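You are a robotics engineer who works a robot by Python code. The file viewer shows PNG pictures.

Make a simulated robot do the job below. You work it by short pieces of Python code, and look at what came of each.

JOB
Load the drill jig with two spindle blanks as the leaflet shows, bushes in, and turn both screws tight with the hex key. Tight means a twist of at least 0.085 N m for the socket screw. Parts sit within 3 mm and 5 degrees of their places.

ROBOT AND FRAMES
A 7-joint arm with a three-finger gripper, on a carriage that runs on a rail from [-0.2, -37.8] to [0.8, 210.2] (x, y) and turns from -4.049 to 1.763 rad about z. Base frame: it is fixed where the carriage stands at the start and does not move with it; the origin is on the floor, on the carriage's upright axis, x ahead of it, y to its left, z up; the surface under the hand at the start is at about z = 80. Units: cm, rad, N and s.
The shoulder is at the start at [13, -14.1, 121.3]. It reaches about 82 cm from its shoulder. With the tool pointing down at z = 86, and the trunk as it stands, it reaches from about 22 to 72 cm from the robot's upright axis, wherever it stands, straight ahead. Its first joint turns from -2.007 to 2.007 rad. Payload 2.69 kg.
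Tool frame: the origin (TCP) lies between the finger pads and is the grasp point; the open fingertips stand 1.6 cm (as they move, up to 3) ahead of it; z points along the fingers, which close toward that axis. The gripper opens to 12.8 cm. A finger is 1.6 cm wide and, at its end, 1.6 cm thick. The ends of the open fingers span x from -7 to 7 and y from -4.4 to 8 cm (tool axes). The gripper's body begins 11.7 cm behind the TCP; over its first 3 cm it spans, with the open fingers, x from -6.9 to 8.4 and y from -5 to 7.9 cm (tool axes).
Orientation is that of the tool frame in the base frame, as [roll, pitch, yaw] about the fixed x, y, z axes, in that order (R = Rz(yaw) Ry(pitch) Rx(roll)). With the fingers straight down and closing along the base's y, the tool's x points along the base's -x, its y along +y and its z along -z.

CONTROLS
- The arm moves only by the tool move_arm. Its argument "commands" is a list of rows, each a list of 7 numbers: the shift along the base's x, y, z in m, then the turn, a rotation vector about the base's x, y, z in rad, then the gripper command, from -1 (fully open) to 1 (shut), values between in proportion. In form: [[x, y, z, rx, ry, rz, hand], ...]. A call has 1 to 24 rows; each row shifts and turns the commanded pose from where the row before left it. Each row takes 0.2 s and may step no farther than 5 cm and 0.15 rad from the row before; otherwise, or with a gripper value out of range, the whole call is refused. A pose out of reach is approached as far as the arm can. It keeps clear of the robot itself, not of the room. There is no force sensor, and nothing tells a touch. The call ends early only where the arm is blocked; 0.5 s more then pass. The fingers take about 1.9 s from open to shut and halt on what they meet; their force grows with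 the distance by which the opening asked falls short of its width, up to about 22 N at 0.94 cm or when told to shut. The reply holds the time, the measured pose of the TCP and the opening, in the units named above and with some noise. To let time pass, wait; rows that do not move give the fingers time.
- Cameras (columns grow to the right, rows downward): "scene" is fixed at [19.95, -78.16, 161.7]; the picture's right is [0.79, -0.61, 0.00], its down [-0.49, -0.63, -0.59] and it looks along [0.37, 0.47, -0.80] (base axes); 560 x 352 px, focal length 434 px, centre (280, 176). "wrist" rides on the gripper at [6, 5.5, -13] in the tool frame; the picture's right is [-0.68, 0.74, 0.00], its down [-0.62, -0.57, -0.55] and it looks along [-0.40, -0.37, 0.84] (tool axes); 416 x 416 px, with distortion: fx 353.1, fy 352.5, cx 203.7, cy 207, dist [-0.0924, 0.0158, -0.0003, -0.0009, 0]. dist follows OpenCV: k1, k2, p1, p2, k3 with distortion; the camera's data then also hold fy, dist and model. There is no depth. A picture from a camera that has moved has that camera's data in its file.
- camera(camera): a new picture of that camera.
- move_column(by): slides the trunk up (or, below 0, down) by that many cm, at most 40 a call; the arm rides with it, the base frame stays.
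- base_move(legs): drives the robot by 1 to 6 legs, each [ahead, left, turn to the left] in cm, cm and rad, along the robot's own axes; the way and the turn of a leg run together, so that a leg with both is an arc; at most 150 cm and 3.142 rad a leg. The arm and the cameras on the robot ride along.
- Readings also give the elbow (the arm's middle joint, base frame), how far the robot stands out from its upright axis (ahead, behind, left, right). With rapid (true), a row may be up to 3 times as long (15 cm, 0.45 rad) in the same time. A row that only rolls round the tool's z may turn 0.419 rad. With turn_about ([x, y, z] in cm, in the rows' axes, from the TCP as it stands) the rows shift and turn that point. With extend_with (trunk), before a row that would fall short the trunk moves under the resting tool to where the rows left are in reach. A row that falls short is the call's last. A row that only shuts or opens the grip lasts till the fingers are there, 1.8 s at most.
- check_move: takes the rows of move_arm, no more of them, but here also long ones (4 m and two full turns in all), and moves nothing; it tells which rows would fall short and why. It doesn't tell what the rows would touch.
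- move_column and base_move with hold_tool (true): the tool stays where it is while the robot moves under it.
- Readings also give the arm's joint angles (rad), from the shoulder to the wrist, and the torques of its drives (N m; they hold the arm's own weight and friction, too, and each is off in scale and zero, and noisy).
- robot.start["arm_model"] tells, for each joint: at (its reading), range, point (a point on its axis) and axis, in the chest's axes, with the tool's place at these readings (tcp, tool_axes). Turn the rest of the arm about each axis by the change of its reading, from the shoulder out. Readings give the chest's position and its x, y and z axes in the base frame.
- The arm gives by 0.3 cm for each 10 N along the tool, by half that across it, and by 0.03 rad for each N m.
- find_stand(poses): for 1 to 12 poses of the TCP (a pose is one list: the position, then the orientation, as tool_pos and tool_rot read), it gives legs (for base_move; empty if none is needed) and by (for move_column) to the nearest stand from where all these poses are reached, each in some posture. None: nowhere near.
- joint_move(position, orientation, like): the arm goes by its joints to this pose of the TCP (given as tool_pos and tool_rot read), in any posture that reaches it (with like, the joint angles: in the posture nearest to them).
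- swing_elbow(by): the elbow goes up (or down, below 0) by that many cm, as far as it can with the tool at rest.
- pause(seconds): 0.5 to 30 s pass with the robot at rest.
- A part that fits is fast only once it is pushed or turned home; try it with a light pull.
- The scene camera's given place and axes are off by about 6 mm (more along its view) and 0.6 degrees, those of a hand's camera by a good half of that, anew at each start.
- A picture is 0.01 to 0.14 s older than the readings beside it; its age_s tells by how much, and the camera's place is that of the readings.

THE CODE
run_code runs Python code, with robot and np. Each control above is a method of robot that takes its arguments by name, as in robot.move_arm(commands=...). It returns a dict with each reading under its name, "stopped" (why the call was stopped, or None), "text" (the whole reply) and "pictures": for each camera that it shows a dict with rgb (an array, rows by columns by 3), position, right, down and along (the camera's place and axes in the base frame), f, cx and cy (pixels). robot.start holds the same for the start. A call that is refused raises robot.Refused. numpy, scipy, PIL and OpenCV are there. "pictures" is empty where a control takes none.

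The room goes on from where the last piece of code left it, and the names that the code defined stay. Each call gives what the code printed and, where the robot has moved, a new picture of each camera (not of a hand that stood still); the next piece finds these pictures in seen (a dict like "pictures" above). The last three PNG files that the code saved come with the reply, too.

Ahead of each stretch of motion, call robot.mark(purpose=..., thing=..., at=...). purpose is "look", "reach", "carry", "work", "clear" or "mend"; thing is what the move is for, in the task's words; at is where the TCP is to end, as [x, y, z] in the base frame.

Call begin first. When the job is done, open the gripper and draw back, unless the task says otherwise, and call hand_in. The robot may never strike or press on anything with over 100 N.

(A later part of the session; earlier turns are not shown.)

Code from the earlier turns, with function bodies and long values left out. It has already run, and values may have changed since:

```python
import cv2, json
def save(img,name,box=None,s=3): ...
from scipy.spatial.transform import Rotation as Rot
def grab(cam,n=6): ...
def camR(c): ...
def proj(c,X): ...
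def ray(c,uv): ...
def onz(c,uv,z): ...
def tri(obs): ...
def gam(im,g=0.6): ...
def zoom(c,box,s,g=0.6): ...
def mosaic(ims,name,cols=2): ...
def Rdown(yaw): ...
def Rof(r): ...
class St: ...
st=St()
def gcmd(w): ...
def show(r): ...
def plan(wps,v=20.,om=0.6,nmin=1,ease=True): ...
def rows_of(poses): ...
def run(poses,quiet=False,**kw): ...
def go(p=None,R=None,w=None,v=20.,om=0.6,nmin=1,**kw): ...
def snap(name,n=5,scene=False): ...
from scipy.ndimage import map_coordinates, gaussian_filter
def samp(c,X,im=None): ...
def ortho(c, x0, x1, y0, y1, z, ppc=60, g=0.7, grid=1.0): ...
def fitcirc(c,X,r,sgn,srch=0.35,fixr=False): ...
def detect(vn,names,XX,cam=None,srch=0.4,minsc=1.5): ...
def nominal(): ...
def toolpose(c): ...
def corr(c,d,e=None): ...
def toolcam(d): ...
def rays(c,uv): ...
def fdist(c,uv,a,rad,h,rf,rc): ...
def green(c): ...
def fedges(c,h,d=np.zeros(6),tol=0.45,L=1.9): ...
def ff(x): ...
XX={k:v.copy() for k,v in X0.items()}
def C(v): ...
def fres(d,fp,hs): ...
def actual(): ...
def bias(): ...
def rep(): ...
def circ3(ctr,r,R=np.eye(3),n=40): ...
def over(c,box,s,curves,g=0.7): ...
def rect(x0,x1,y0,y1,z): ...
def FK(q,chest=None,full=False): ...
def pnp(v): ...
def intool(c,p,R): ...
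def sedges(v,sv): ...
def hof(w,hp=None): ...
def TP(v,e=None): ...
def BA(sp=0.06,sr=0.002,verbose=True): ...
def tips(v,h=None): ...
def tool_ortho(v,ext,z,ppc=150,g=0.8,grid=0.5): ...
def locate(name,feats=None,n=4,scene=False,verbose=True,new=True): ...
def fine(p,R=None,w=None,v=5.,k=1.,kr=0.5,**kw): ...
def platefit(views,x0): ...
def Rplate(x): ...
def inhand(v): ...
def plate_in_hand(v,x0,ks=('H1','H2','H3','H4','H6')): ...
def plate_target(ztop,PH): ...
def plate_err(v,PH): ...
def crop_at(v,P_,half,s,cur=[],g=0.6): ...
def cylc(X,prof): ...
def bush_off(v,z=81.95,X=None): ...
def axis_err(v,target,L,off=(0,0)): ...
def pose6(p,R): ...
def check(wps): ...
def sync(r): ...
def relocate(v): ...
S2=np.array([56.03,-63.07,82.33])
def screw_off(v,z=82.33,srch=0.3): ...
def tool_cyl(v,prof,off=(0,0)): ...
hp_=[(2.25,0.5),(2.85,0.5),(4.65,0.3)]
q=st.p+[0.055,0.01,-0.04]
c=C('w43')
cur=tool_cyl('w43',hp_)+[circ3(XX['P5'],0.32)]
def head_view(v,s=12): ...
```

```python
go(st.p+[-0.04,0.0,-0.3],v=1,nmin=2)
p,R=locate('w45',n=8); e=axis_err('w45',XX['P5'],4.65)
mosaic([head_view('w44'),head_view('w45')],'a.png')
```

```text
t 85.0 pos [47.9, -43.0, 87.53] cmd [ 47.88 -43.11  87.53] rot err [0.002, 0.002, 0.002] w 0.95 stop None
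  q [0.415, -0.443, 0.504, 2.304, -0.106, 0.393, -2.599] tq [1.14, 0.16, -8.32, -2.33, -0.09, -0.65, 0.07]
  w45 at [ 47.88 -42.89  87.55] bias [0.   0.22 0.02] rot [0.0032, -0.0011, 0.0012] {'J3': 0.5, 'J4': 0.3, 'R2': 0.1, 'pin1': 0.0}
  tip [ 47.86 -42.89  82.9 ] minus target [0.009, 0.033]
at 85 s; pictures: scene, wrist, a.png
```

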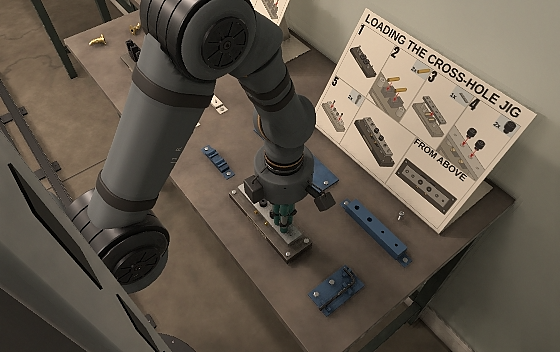

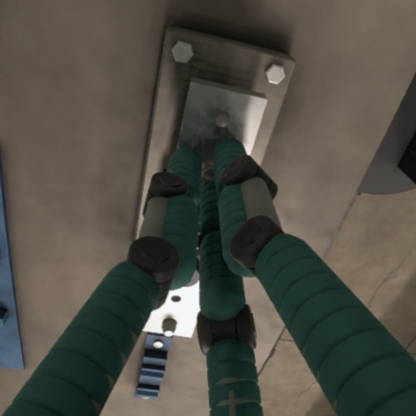

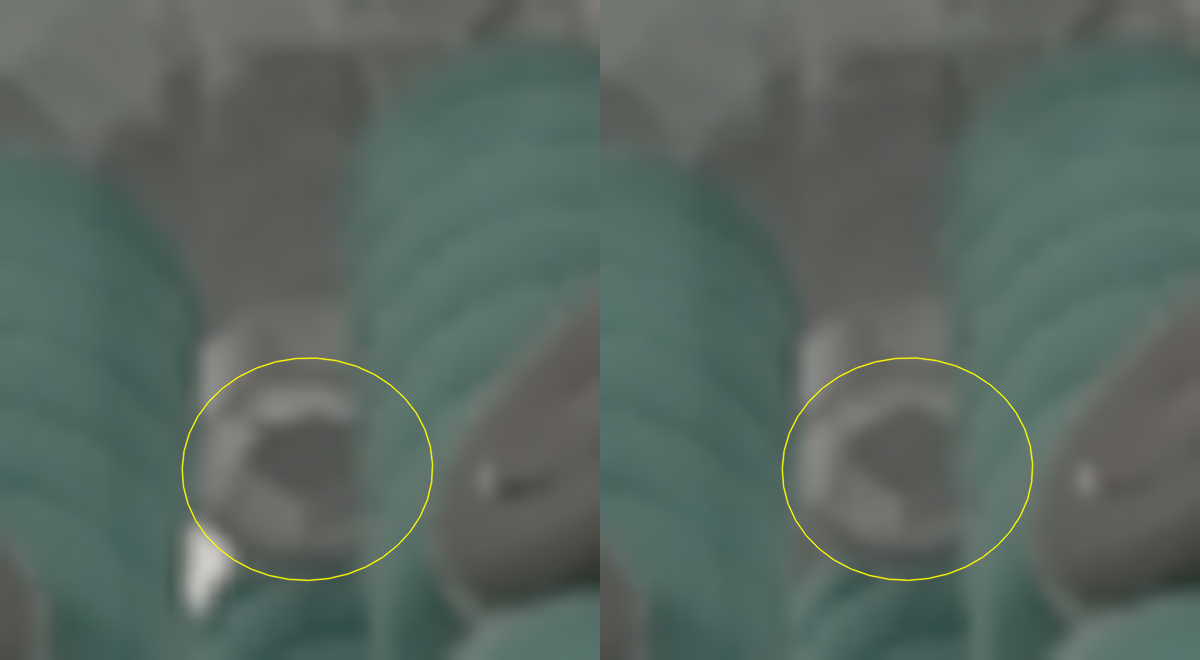

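```python
robot.mark(purpose='work',thing='socket screw',at=[47.87,-42.9,87.5])
def RZ(a): return Rot.from_euler('z',a).as_matrix()
def spin(ang,step=0.4,dz=0,w=None,ease=True):
    n=int(np.ceil(abs(ang)/step))+(1 if ease else 0); wt=np.ones(n)
    if ease and n>=3: wt[0]=wt[-1]=0.5
    s=np.cumsum(wt)/wt.sum(); w=st.w if w is None else w
    return [(st.p+[0,0,dz*t],RZ(ang*t)@st.R,w) for t in s]
r=run(spin(-np.radians(145),0.35))
p,R=locate('w46',n=8); e=axis_err('w46',XX['P5'],4.65)
mosaic([head_view('w45'),head_view('w46')],'a.png')
```

```text
t 87.2 pos [47.88, -43.01, 87.49] cmd [ 47.88 -43.11  87.53] rot err [-0.003, 0.001, 0.004] w 0.95 stop None
  q [0.08, 0.087, 0.483, 2.354, -0.079, 0.351, -0.276] tq [0.53, 0.57, -9.77, -2.66, 0.03, -0.61, 0.05]
  w46 at [ 47.87 -42.91  87.52] bias [-0.01  0.2  -0.  ] rot [-0.0043, 0.0026, 0.0073] {'J4': 0.1, 'PR2': 0.0, 'K1': 0.1, 'K2': 0.0, 'BH4': 0.0}
  tip [ 47.87 -42.9   82.87] minus target [0.014, 0.016]
at 87 s; pictures: scene, wrist, a.png
```

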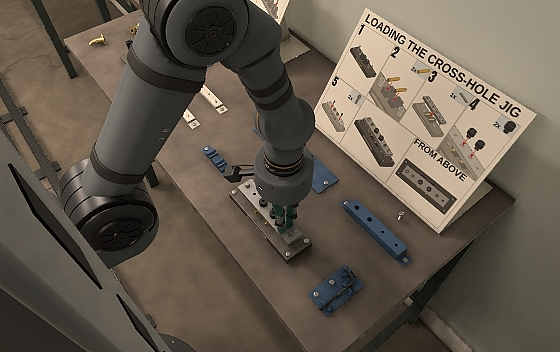

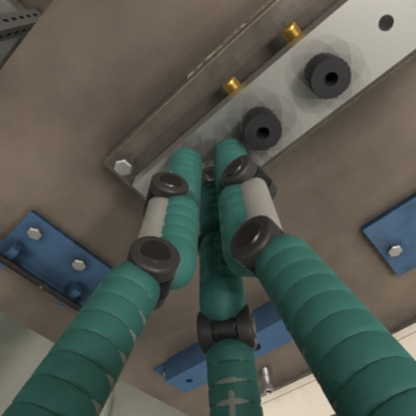

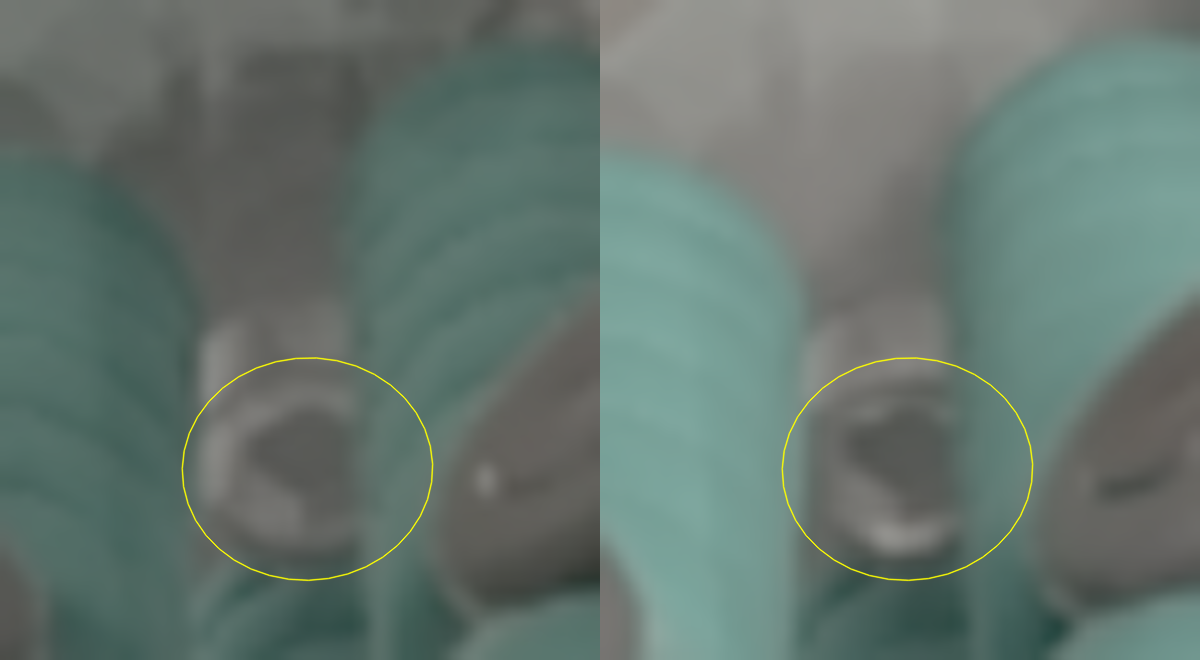

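```python
r=run(spin(-np.radians(178),0.4,dz=-0.04))
p,R=locate('w47',n=8); e=axis_err('w47',XX['P5'],4.65)
print([l for l in r['text'].split('\n') if 'allow' in l])
mosaic([head_view('w46'),head_view('w47')],'a.png')
```

```text
t 89.3 pos [47.82, -42.98, 87.38] cmd [ 47.88 -43.11  87.49] rot err [0.006, 0.001, 0.003] w 0.94 stop None
  q [-0.396, 0.798, 0.545, 2.208, -0.115, 0.452, 2.587] tq [1.68, 1.56, -10.61, -2.79, -0.41, -0.75, 0.05]
  w47 at [ 47.86 -42.91  87.45] bias [-0.02  0.2  -0.03] rot [0.0081, -0.0007, 0.004] {'J3': 0.6, 'J4': 0.5, 'R2': 0.1, 'pin1': 0.1}
  tip [ 47.85 -42.9   82.8 ] minus target [-0.003, 0.024]
["joints allow a turn about the tool's z of: [0.524, -6.109]"]
at 89 s; pictures: scene, wrist, a.png
```

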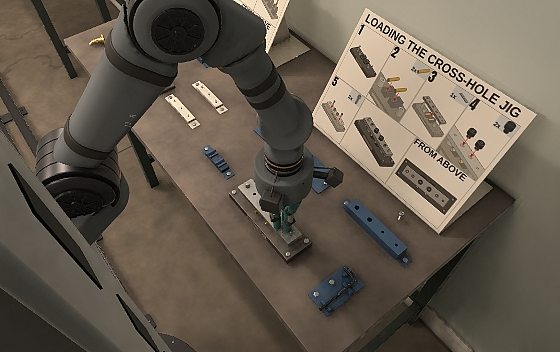

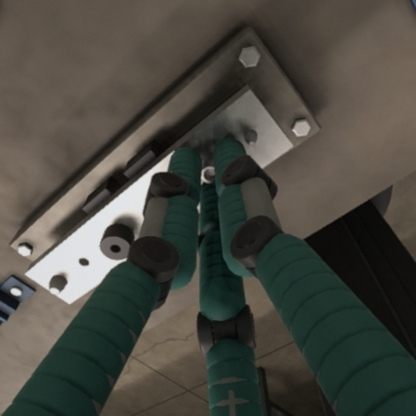

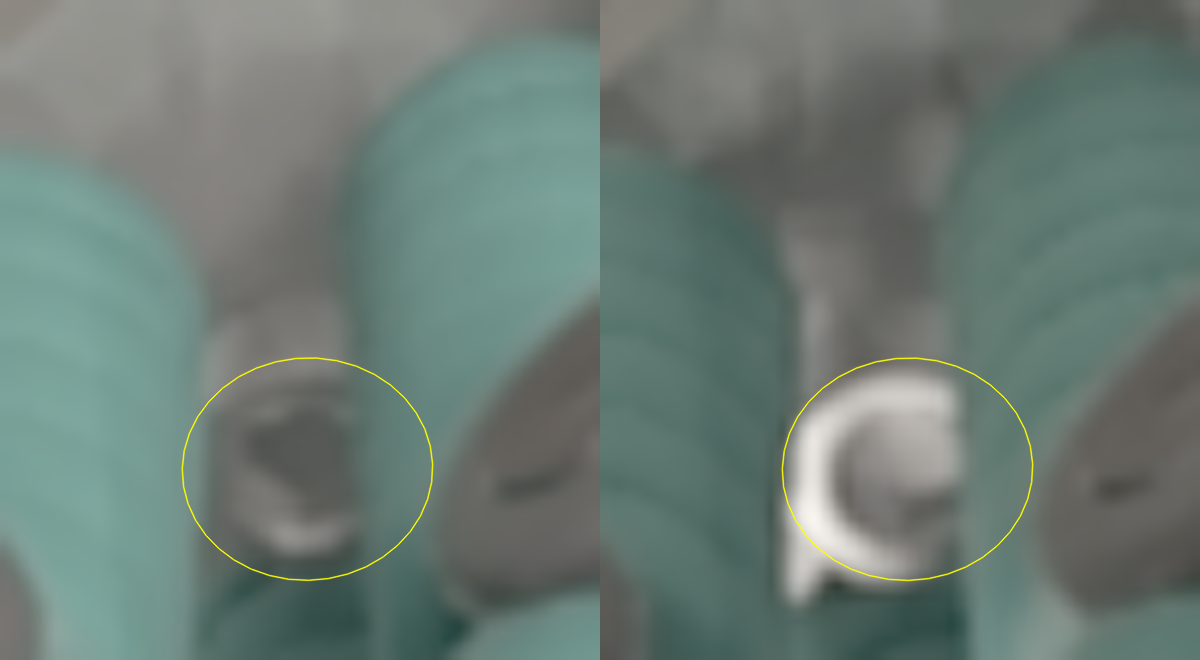

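```python
turns={'A':323+25}
ps=spin(-np.radians(25),0.4,ease=False); q,Q,_=ps[-1]
ps+=[(q,Q,1.5),(q+[0,0,0.1],Q,1.5),(q+[0,0,1.25],Q,1.5)]
run(ps,quiet=True)
r=run(spin(np.radians(113),0.4))
p,R=locate('w48',n=8,scene=True)
def head_h(v,ax,z0):
    c=C(v); Cc,r,s=fitcirc(c,np.r_[ax,z0],0.29,-1,srch=0.15,fixr=True); C2,r2,s2=fitcirc(c,Cc,0.5,1,srch=0.1,fixr=True); out=[]
    for X in (Cc,C2):
        d=X-c['position']; d=d/d[2]; t=(ax-X[:2])@d[:2]/(d[:2]@d[:2]); out.append((round(z0+t,3),round(float(np.cross(d[:2]/np.linalg.norm(d[:2]),ax-X[:2])),3)))
    print(v,'head top (z, side) by socket/rim',out,'%.1f %.1f'%(s,s2))
AX5=np.array([47.87,-42.905])
head_h('w48',AX5,85.2); head_h('w48s',AX5,85.2)
mosaic([crop_at('w48',np.r_[AX5,85],25,12,cylc(np.r_[AX5,85.2],[(0,.5),(.6,.5)]),0.6),crop_at('w48s',np.r_[AX5,85],15,20,cylc(np.r_[AX5,85.2],[(0,.5),(.6,.5)]),0.6)],'a.png')
```

```text
t 92.5 pos [47.78, -43.13, 88.56] cmd [ 47.88 -43.11  88.74] rot err [-0.001, 0.004, 0.006] w 1.5 stop None
  q [-0.19, 0.503, 0.468, 2.297, -0.115, 0.433, 1.143] tq [0.74, -0.5, -9.65, -2.23, -0.04, 0.04, -0.06]
  w48 at [ 47.85 -43.01  88.54] bias [-0.03  0.1  -0.2 ] rot [0.001, 0.0045, 0.0083] {'J3': 0.0}
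w48 head top (z, side) by socket/rim [(np.float64(85.235), -0.012), (np.float64(85.233), -0.124)] 2.0 0.3
w48s head top (z, side) by socket/rim [(np.float64(85.412), 0.206), (np.float64(87.569), 0.303)] 3.7 3.5
at 92 s; pictures: scene, wrist, a.png
```

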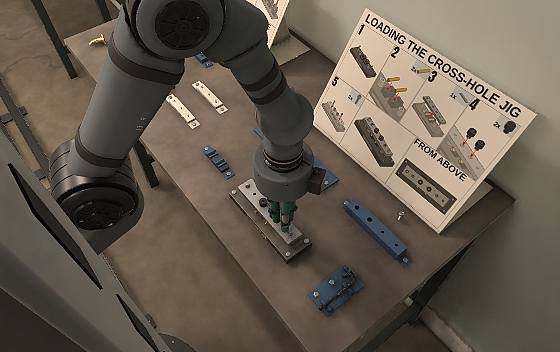

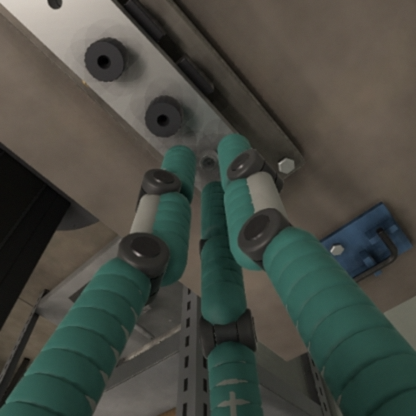

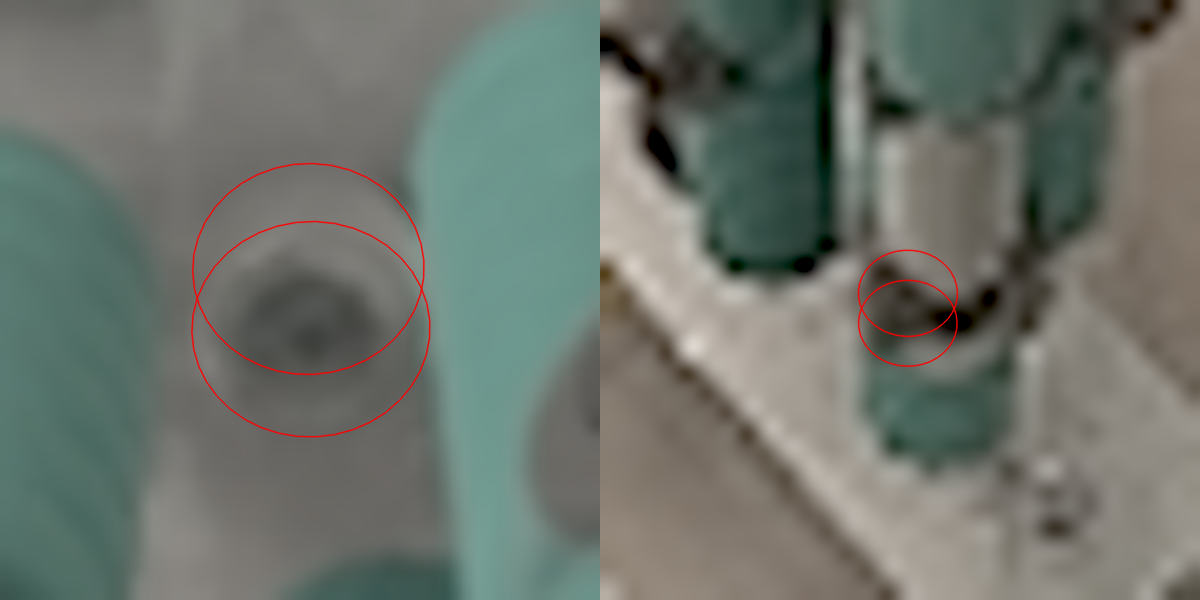

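```python
def yaw_of(R): return np.degrees(np.arctan2(-R[0,1],R[1,1]))
ps=spin(np.radians(240),0.41); Q=ps[-1][1]; q=np.array([47.86,-43.08,87.70])
ps+=[(q+[0,0,0.45],Q,1.5),(q,Q,1.5),(q,Q,0.62),(q,Q,0.62)]
r=run(ps); print(yaw_of(st.R))
p,R=locate('w49',n=4)
r=run(spin(-np.radians(355),0.41,dz=-0.1))
p,R=locate('w50',n=8); print([l for l in r['text'].split('\n') if 'allow' in l])
mosaic([head_view('w49'),head_view('w50')],'a.png')
```

```text
t 96.3 pos [47.75, -42.92, 87.37] cmd [ 47.86 -43.08  87.7 ] rot err [0.002, 0.003, 0.01] w 0.96 stop None
  q [0.435, -0.469, 0.508, 2.3, -0.103, 0.394, -2.691] tq [1.41, 0.45, -10.1, -2.36, -0.1, -0.03, -0.02]
150.00036233812645
  w49 at [ 47.86 -42.92  87.42] bias [ 0.    0.16 -0.28] rot [0.0039, 0.0011, 0.0089] {'J3': 0.5, 'J4': 0.3, 'pin1': 0.1}
t 100.2 pos [47.85, -43.03, 87.46] cmd [ 47.86 -43.08  87.6 ] rot err [0.001, -0.001, -0.002] w 0.96 stop None
  q [-0.522, 0.962, 0.572, 2.135, -0.134, 0.506, 3.012] tq [1.04, -0.39, -11.51, -2.92, -0.01, -0.16, -0.04]
  w50 at [ 47.86 -42.9   87.37] bias [-0.    0.18 -0.23] rot [0.0043, -0.0036, 0.0004] {'J3': 0.4, 'J4': 0.4}
["joints allow a turn about the tool's z of: [0.0, -6.283]"]
at 100 s; pictures: scene, wrist, a.png
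```

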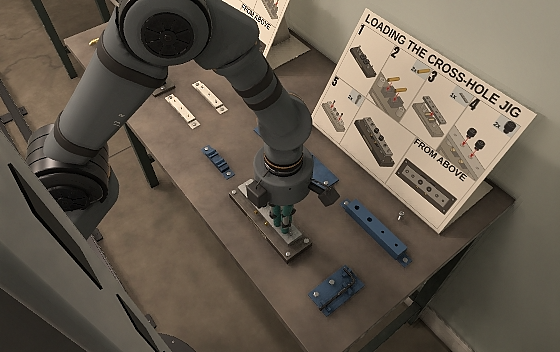

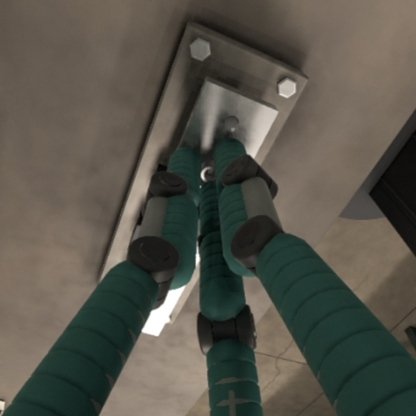

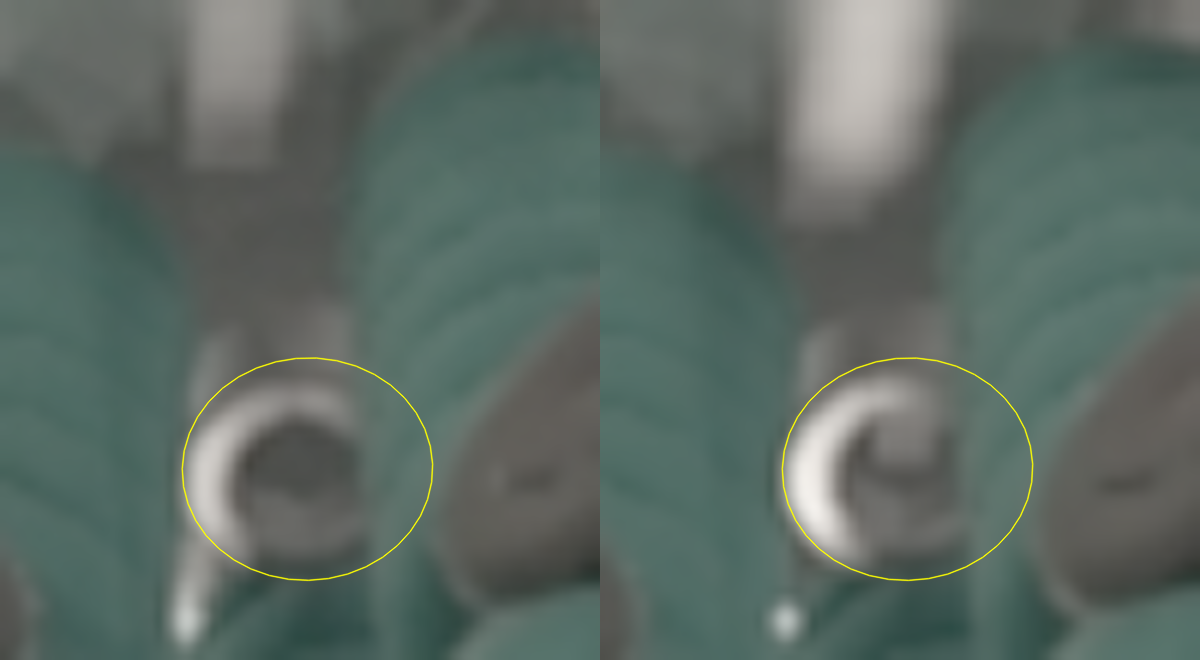

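```python
turns['A']+=355
q,Q=st.p.copy(),st.R.copy()
ps=[(q,Q,1.5),(q+[0,0,0.1],Q,1.5),(q+[0,0,1.15],RZ(0.1)@Q,1.5),(q+[0,0,1.15],RZ(0.45)@Q,1.5)]
run(ps)
p,R=locate('w51',n=10,scene=True)
head_h('w51',AX5,85.1)
mosaic([crop_at('w51',np.r_[AX5,85],25,12,cylc(np.r_[AX5,85.1],[(0,.5),(.6,.5)]),0.6),crop_at('w51s',np.r_[AX5,85],15,20,cylc(np.r_[AX5,85.1],[(0,.5),(.6,.5)]),0.6),ortho(C('w51'),46.9,48.9,-43.9,-41.9,85.1,300,0.7,0.5)],'a.png')
```

```text
t 101.7 pos [47.97, -42.85, 88.47] cmd [ 47.86 -43.08  88.75] rot err [0.003, -0.0, 0.003] w 1.54 stop None
  q [-0.464, 0.885, 0.524, 2.164, -0.145, 0.527, 2.576] tq [0.99, -0.59, -10.36, -2.78, -0.08, 0.07, 0.02]
  w51 at [ 47.91 -42.95  88.56] bias [ 0.05  0.13 -0.19] rot [0.0038, -0.0014, 0.0039] {'J3': 0.5, 'J4': 0.4, 'R2': 0.2, 'pin1': 0.1}
w51 head top (z, side) by socket/rim [(np.float64(85.204), -0.012), (np.float64(85.28), 0.02)] 5.2 3.2
at 102 s; pictures: scene, wrist, a.png
```

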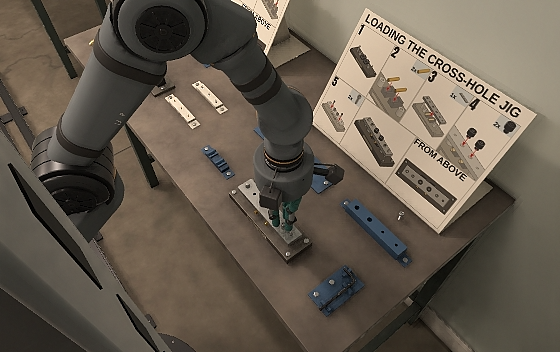

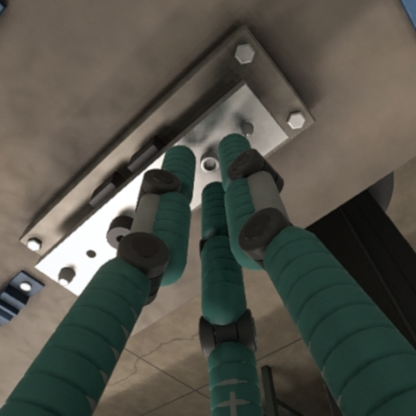

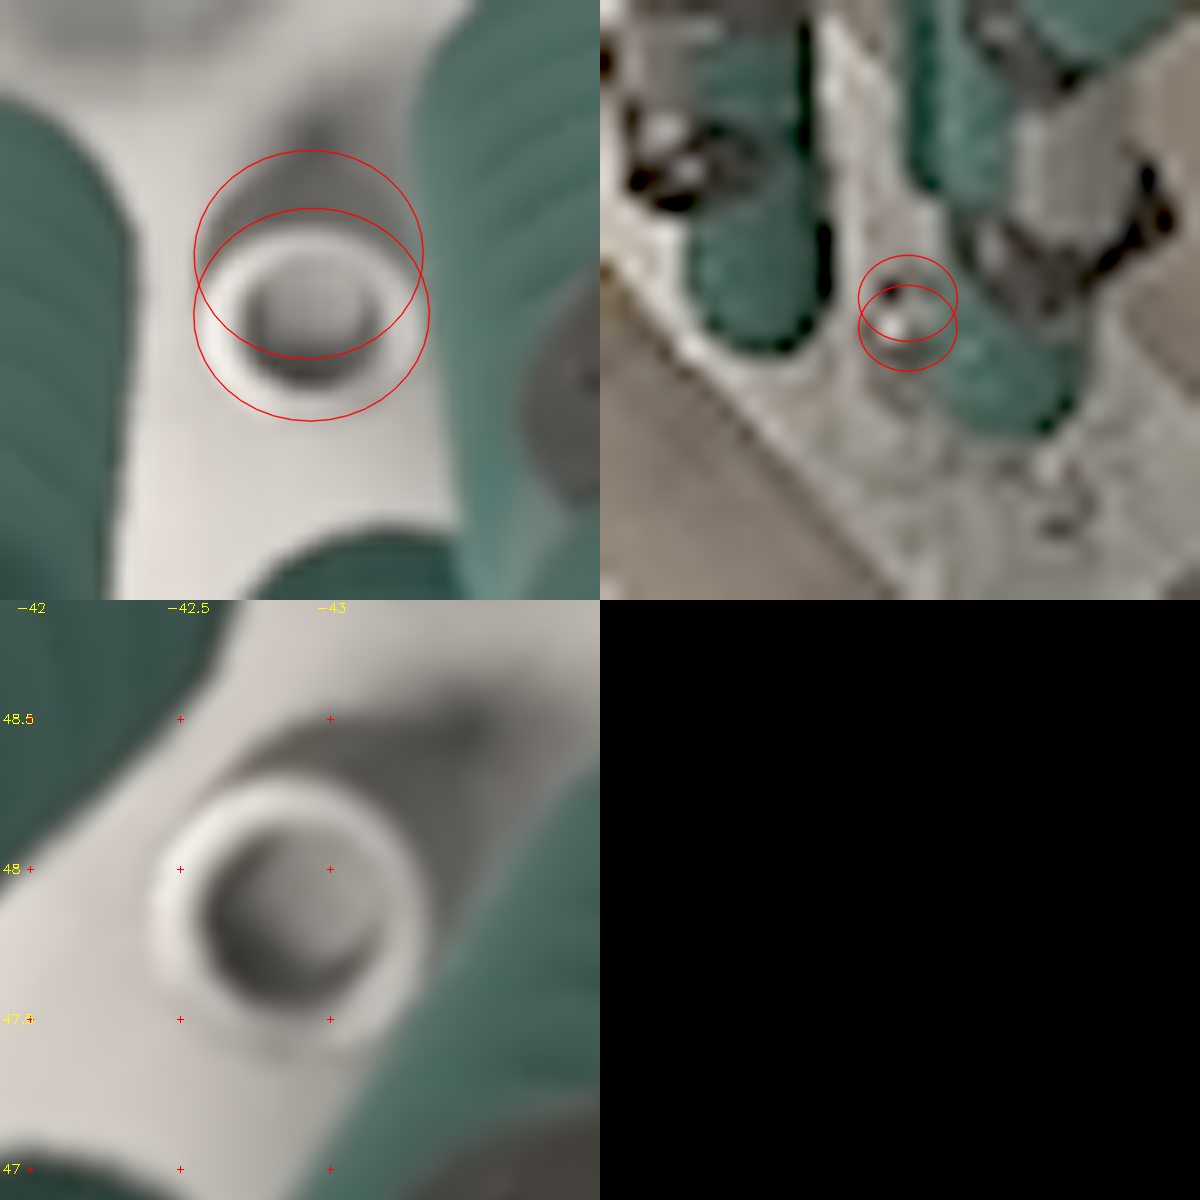

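```python
def stroke(ax_cmd,z_cmd,yaw0,ang,wgrip,dz=-0.09,wopen=1.5):
    """from the lifted pose: wind back to yaw0, sink, grip, turn clockwise by ang"""
    back=np.radians(yaw0-st.yaw)
    ps=spin(back,0.41); Q=ps[-1][1]; q=np.r_[ax_cmd,z_cmd]
    ps+=[(q+[0,0,0.45],Q,wopen),(q,Q,wopen),(q,Q,wgrip),(q,Q,wgrip)]
    r=run(ps); r=run(spin(-np.radians(ang),0.41,dz=dz)); st.yaw=yaw0-ang
    return r
def release_up(back=0.45,up=1.15):
    q,Q=st.p.copy(),st.R.copy()
    run([(q,Q,1.5),(q+[0,0,0.1],Q,1.5),(q+[0,0,up],RZ(min(0.1,back))@Q,1.5),(q+[0,0,up],RZ(back)@Q,1.5)]); st.yaw+=np.degrees(back)
st.yaw=yaw_of(st.R); print(st.yaw)
stroke([47.86,-43.07],87.70,150,350,0.8); turns['A']+=350
p,R=locate('w52',n=6)
release_up(0.36)
p,R=locate('w53',n=10,scene=True)
head_h('w53',AX5,85.0)
mosaic([head_view('w52',10),crop_at('w53',np.r_[AX5,85],25,12,cylc(np.r_[AX5,85.0],[(0,.5),(.6,.5)]),0.6),ortho(C('w51'),46.9,48.9,-43.9,-41.9,85.1,300,0.7,0.5),ortho(C('w53'),46.9,48.9,-43.9,-41.9,85.1,300,0.7,0.5)],'a.png')
```

```text
-179.21653688098652
t 106.4 pos [47.78, -42.98, 87.54] cmd [ 47.86 -43.07  87.7 ] rot err [0.004, 0.002, 0.005] w 0.98 stop None
  q [0.384, -0.393, 0.492, 2.316, -0.094, 0.391, -2.723] tq [1.66, 0.62, -10.12, -2.76, -0.2, -0.34, -0.02]
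t 110.0 pos [47.85, -43.07, 87.34] cmd [ 47.86 -43.07  87.61] rot err [0.006, -0.0, -0.001] w 1.0 stop None
  q [-0.485, 0.916, 0.565, 2.154, -0.126, 0.494, 2.932] tq [0.71, 0.47, -10.97, -3.49, -0.09, -0.33, 0.02]
  w52 at [ 47.84 -42.9   87.33] bias [-0.02  0.17 -0.28] rot [0.0079, -0.0023, 0.0024] {'J3': 0.3, 'J4': 0.3}
t 111.4 pos [47.93, -42.96, 88.42] cmd [ 47.86 -43.07  88.76] rot err [0.001, -0.002, 0.006] w 1.5 stop None
  q [-0.442, 0.855, 0.515, 2.18, -0.136, 0.513, 2.583] tq [0.58, -0.04, -10.86, -2.49, 0.08, -0.05, 0.0]
  w53 at [ 47.97 -42.95  88.53] bias [ 0.11  0.12 -0.23] rot [0.0048, -0.0041, 0.0011] {'J3': 0.7, 'J4': 0.2, 'R2': 0.1, 'pin1': 0.1}
w53 head top (z, side) by socket/rim [(np.float64(85.069), -0.015), (np.float64(85.196), 0.025)] 4.8 3.1
at 111 s; pictures: scene, wrist, a.png
```

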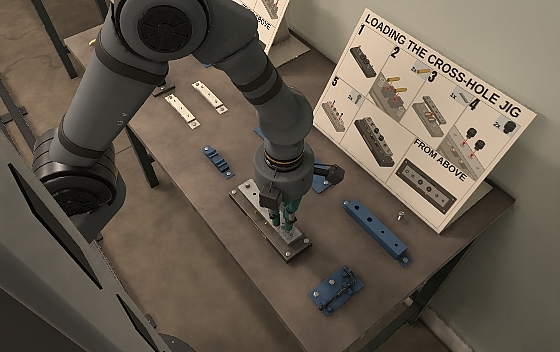

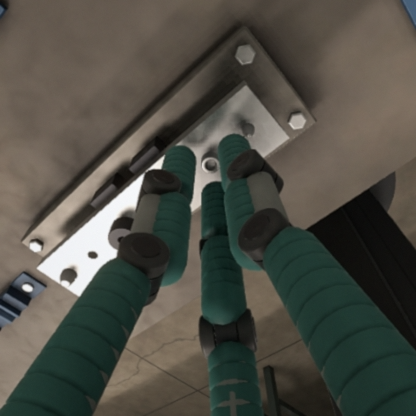

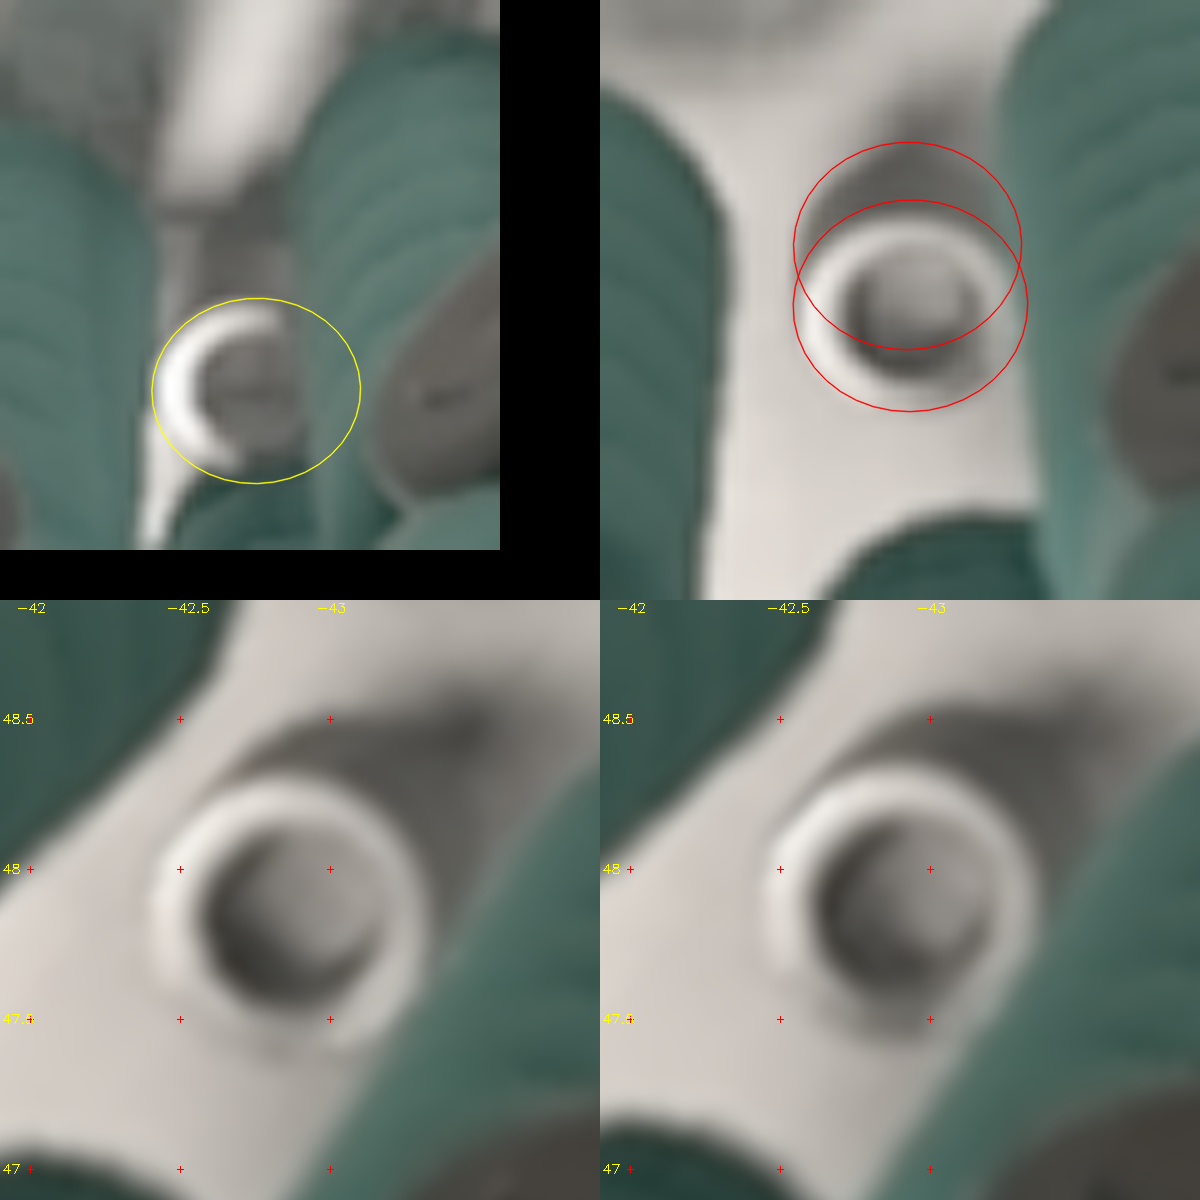

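```python
r=run(spin(np.radians(180),0.41)); st.yaw+=180
p,R=locate('w54',n=10,scene=True)
head_h('w54',AX5,85.0)
mosaic([ortho(C('w53'),45.6,50.1,-46,-41.5,84.28,140,0.7,0.5),ortho(C('w54'),45.6,50.1,-46,-41.5,84.28,140,0.7,0.5),ortho(C('w53'),46.9,48.9,-43.9,-41.9,85.0,300,0.7,0.5),ortho(C('w54'),46.9,48.9,-43.9,-41.9,85.0,300,0.5,0.5)],'a.png')
for v in ('w48','w51','w53','w54','w46'):
    print(v,[np.round(fitcirc(C(v),np.array([47.88,y,85.46]),0.27,-1,srch=0.15,fixr=True)[0][:2],3).tolist() for y in (-39.72,-36.13)])
```

```text
t 113.5 pos [47.88, -42.97, 88.43] cmd [ 47.86 -43.07  88.76] rot err [-0.004, -0.001, 0.005] w 1.5 stop None
  q [0.012, 0.197, 0.447, 2.342, -0.096, 0.407, -0.337] tq [0.76, -0.65, -9.39, -2.25, 0.12, 0.08, -0.03]
  w54 at [ 47.89 -42.97  88.51] bias [ 0.03  0.1  -0.25] rot [-0.0049, 0.0006, 0.0047] {'J4': 0.2, 'PR2': 0.0, 'K1': 0.1, 'K2': 0.0, 'BH4': 0.1}
w54 head top (z, side) by socket/rim [(np.float64(84.729), 0.002), (np.float64(84.986), -0.015)] 1.6 1.1
w48 [[47.811, -39.762], [47.812, -36.184]]
w51 [[48.021, -39.814], [47.846, -36.125]]
w53 [[48.085, -39.792], [47.847, -36.13]]
w54 [[47.822, -39.75], [47.837, -36.16]]
w46 [[47.822, -39.739], [47.829, -36.156]]
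at 113 s; pictures: scene, wrist, a.png
```

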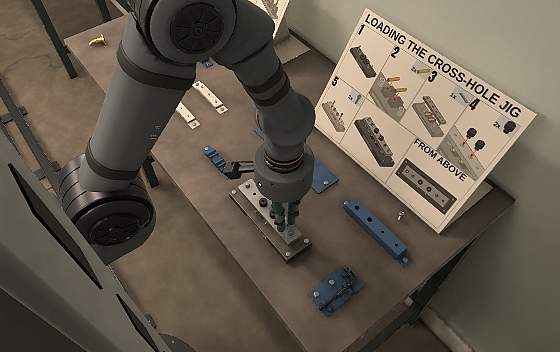

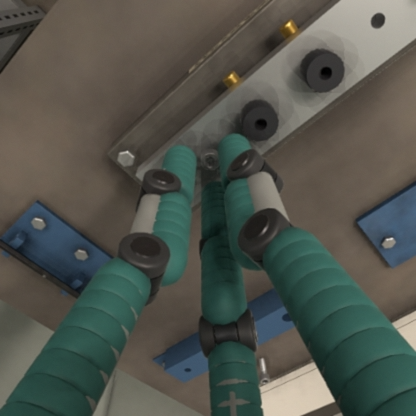

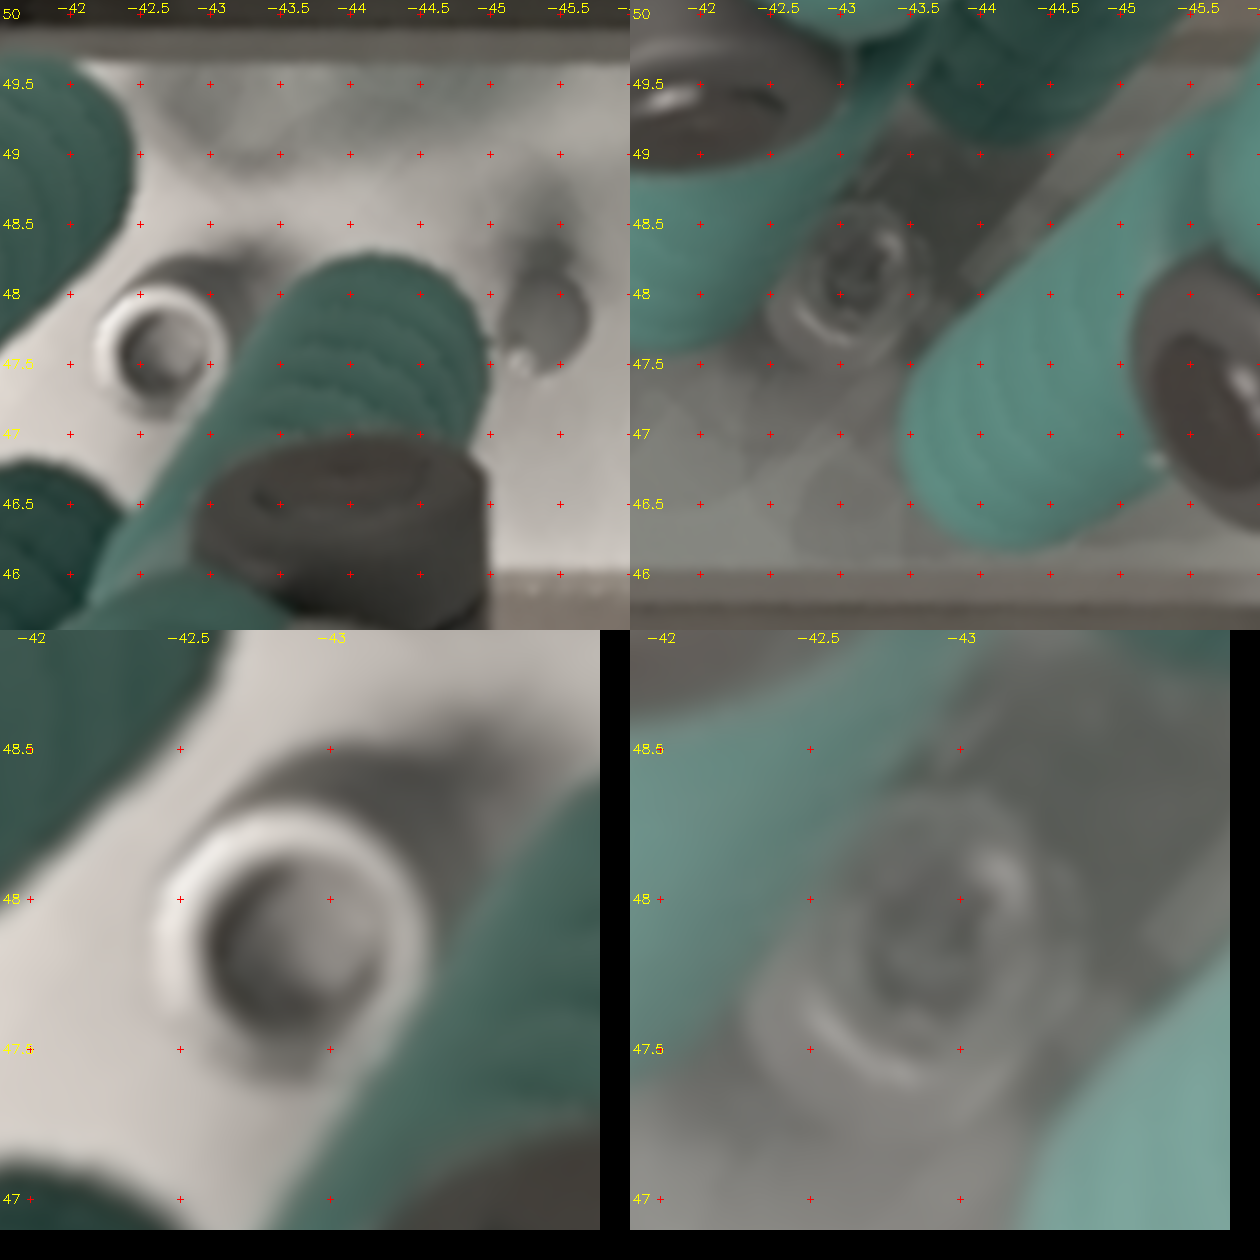

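```python
stroke([47.85,-43.07],87.70,150,350,0.85,dz=-0.06); turns['A']+=350
p,R=locate('w55',n=6)
release_up(0.36)
p,R=locate('w56',n=12,scene=True)
head_h('w56',AX5,84.95)
mosaic([head_view('w55',10),crop_at('w56',np.r_[AX5,85],25,12,cylc(np.r_[AX5,84.94],[(0,.5),(.6,.5)]),0.6),ortho(C('w53'),46.9,48.9,-43.9,-41.9,85.0,300,0.7,0.5),ortho(C('w56'),46.9,48.9,-43.9,-41.9,85.0,300,0.7,0.5)],'a.png')
```

```text
t 116.5 pos [47.82, -43.05, 87.27] cmd [ 47.85 -43.07  87.7 ] rot err [-0.004, -0.0, 0.002] w 0.97 stop None
  q [0.396, -0.417, 0.499, 2.318, -0.119, 0.382, -2.676] tq [1.06, 0.23, -10.16, -2.86, -0.07, -0.29, -0.06]
t 120.1 pos [47.9, -42.95, 87.35] cmd [ 47.85 -43.07  87.64] rot err [0.004, 0.001, -0.001] w 0.94 stop None
  q [-0.511, 0.949, 0.571, 2.136, -0.133, 0.511, 2.923] tq [0.72, 0.15, -12.21, -4.23, -0.21, -0.58, 0.03]
  w55 at [ 47.86 -42.89  87.35] bias [ 0.01  0.18 -0.29] rot [0.0061, 0.0006, 0.0013] {'J3': 0.4, 'J4': 0.4}
t 121.5 pos [47.76, -42.97, 88.54] cmd [ 47.85 -43.07  88.79] rot err [0.003, -0.002, 0.008] w 1.46 stop None
  q [-0.468, 0.89, 0.52, 2.166, -0.141, 0.525, 2.569] tq [0.77, -0.15, -10.54, -2.73, 0.08, 0.06, -0.03]
  w56 at [ 47.9  -42.92  88.57] bias [ 0.05  0.15 -0.22] rot [0.0036, -0.0024, 0.01] {'J3': 0.4, 'J4': 0.4, 'R2': 0.2, 'pin1': 0.1}
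w56 head top (z, side) by socket/rim [(np.float64(85.008), -0.022), (np.float64(85.127), 0.009)] 5.0 3.4
at 122 s; pictures: scene, wrist, a.png
```

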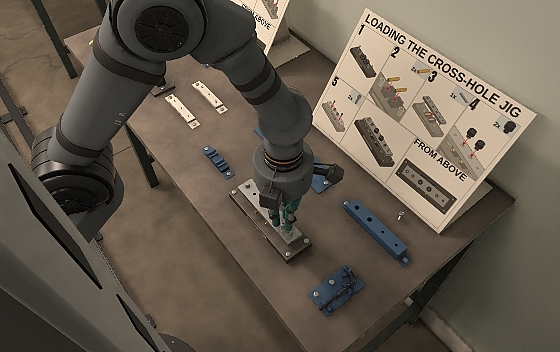

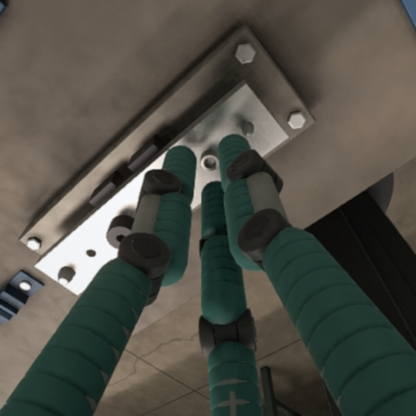

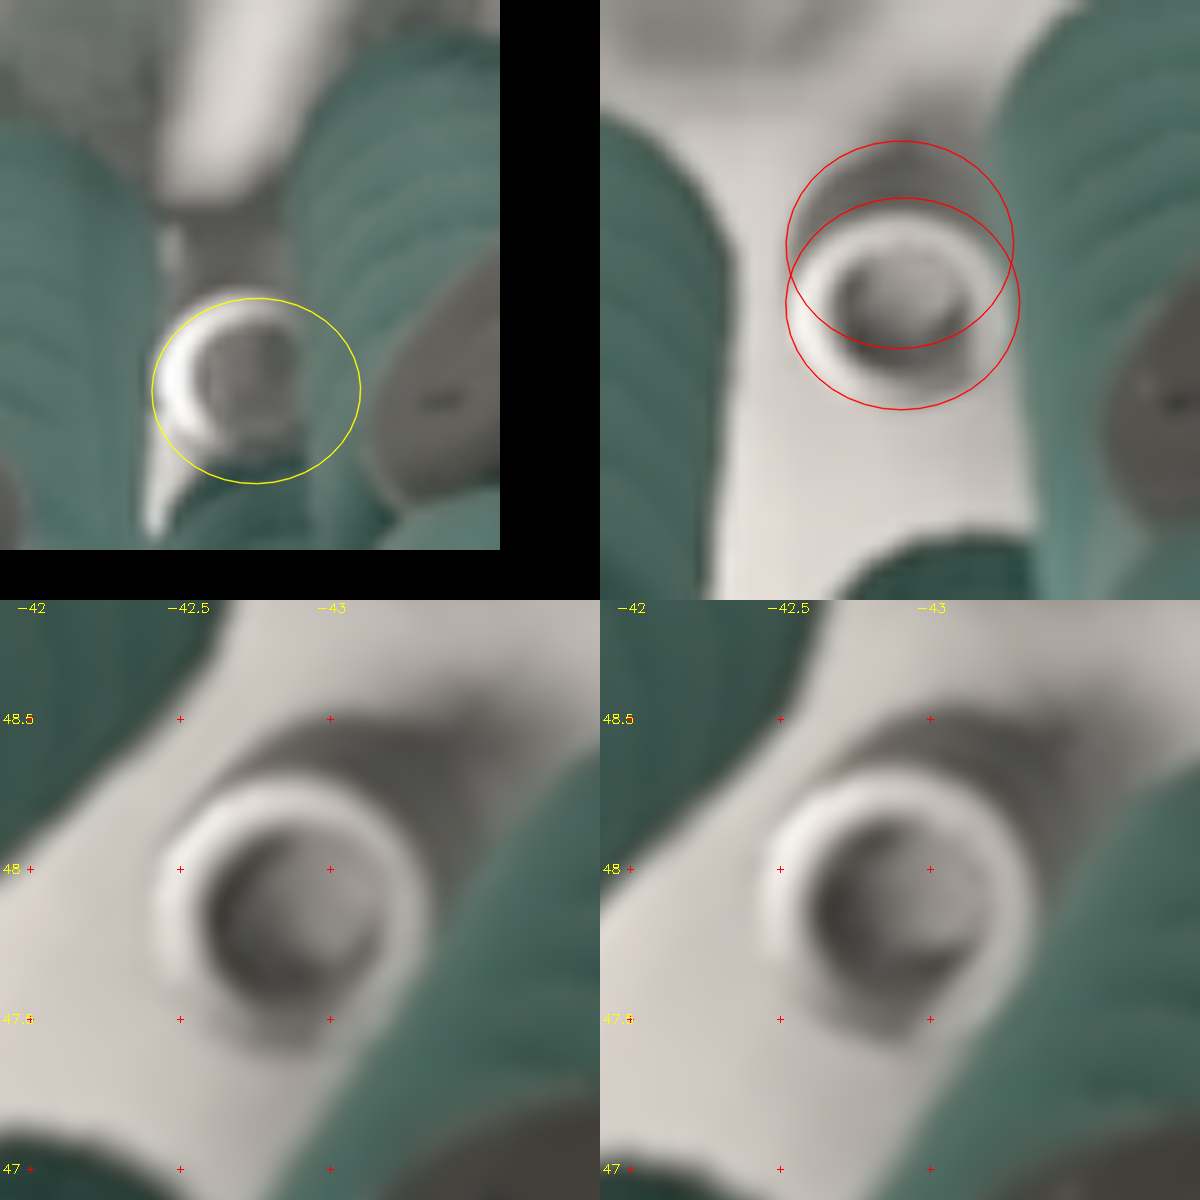

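```python
def hexphase(v,ctr,verbose=True,cam=None):
    c=C(v) if cam is None else cam; g=c['f32'].mean(2).astype(float)
    from scipy.ndimage import spline_filter
    th=np.linspace(0,2*np.pi,120,endpoint=False); rr=np.arange(0.19,0.40,0.004)
    ctr=np.array(ctr,float)
    for it in range(3):
        X=ctr+np.stack([np.outer(np.cos(th),rr),np.outer(np.sin(th),rr),np.zeros((len(th),len(rr)))],-1)
        uv=proj(c,X.reshape(-1,3))-0.5; I=map_coordinates(g,[uv[:,1],uv[:,0]],order=3).reshape(len(th),len(rr))
        G=np.gradient(I,axis=1); Gp=np.maximum(G,0)**3; re=(Gp*rr).sum(1)/(Gp.sum(1)+1e-9); wt=np.sqrt(np.maximum(G.max(1),0)); wt/=wt.max()
        A=np.stack([np.ones_like(th)]+[f(k*th) for k in (1,2,3,6) for f in (np.cos,np.sin)],1)
        co=np.linalg.lstsq(A*wt[:,None],re*wt,rcond=None)[0]; ctr[:2]+=co[1:3]
    ph=np.degrees(np.arctan2(co[-1],co[-2]))/6%60
    if verbose: print(v,'centre',ctr.round(3).tolist(),'r %.3f amp6 %.4f corner at %.1f deg; resid %.4f'%(co[0],np.hypot(*co[-2:]),ph,np.sqrt(np.average((re-A@co)**2,weights=wt**2))))
    return ph,ctr,(th,re,wt)
import matplotlib; matplotlib.use('Agg'); import matplotlib.pyplot as plt
fig,ax=plt.subplots(5,1,figsize=(10,11))
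for a,(v,ct) in zip(ax,(('w38',S2),('w39',S2),('w51',np.r_[AX5,85.15]),('w53',np.r_[AX5,85.05]),('w56',np.r_[AX5,84.97]))):
    ph,ctr,(th,re,wt)=hexphase(v,ct); a.scatter(np.degrees(th),re,s=30*wt**2); a.set_title(v)
    for k in range(6): a.axvline(ph+60*k,c='r')
plt.tight_layout(); plt.savefig('a.png',dpi=90)
for v in ('w51','w53','w56'):
    print(v,[np.round(fitcirc(C(v),np.array(P_),r_,-1,srch=0.1,fixr=True)[0][:2],3).tolist() for P_,r_ in (([47.87,-32.95,84.28],.32),([47.84,-45.4,84.28],.31))])
```

```text
Traceback (most recent call last):
  File "code79", line 16, in <module>
    import matplotlib; matplotlib.use('Agg'); import matplotlib.pyplot as plt
    ^^^^^^^^^^^^^^^^^
ModuleNotFoundError: No module named 'matplotlib'
at 122 s; pictures: none, as the robot has not moved
```

```python
def hexpic(v,ctr,ph,ppc=300,g=0.7,cam=None):
    im=ortho(C(v) if cam is None else cam,ctr[0]-.7,ctr[0]+.7,ctr[1]-.7,ctr[1]+.7,ctr[2],ppc,g,0)
    lo,hi=np.percentile(im,1),np.percentile(im,99.5); im=((im-lo)/(hi-lo)*255).clip(0,255).astype(np.uint8)
    for k in range(6):
        a=np.radians(ph+60*k); d=np.array([-np.sin(a),-np.cos(a)])*ppc
        cv2.line(im,tuple((0.7*ppc+d*0.52).astype(int)),tuple((0.7*ppc+d*0.66).astype(int)),(255,0,0),1,cv2.LINE_AA)
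    return im
ims=[]
for v,ct in (('w38',S2),('w39',S2),('w51',np.r_[AX5,85.15]),('w53',np.r_[AX5,85.05]),('w56',np.r_[AX5,84.97])):
    ph,ctr,_=hexphase(v,ct); ims.append(hexpic(v,ctr,ph))
mosaic(ims,'a.png',3)
for v in ('w51','w53','w56'):
    print(v,[np.round(fitcirc(C(v),np.array(P_),r_,-1,srch=0.1,fixr=True)[0][:2],3).tolist() for P_,r_ in (([47.87,-32.95,84.28],.32),([47.84,-45.4,84.28],.31))])
```

```text
w38 centre [56.013, -63.076, 82.33] r 0.314 amp6 0.0013 corner at 45.5 deg; resid 0.0071
w39 centre [56.011, -63.047, 82.33] r 0.309 amp6 0.0027 corner at 17.7 deg; resid 0.0066
w51 centre [47.862, -42.887, 85.15] r 0.318 amp6 0.0054 corner at 18.6 deg; resid 0.0041
w53 centre [47.864, -42.894, 85.05] r 0.320 amp6 0.0018 corner at 18.7 deg; resid 0.0048
w56 centre [47.858, -42.882, 84.97] r 0.318 amp6 0.0021 corner at 13.1 deg; resid 0.0070
w51 [[47.863, -32.918], [47.815, -45.405]]
w53 [[47.864, -32.927], [47.83, -45.412]]
w56 [[47.86, -32.923], [47.83, -45.401]]
at 122 s; pictures: a.png
```

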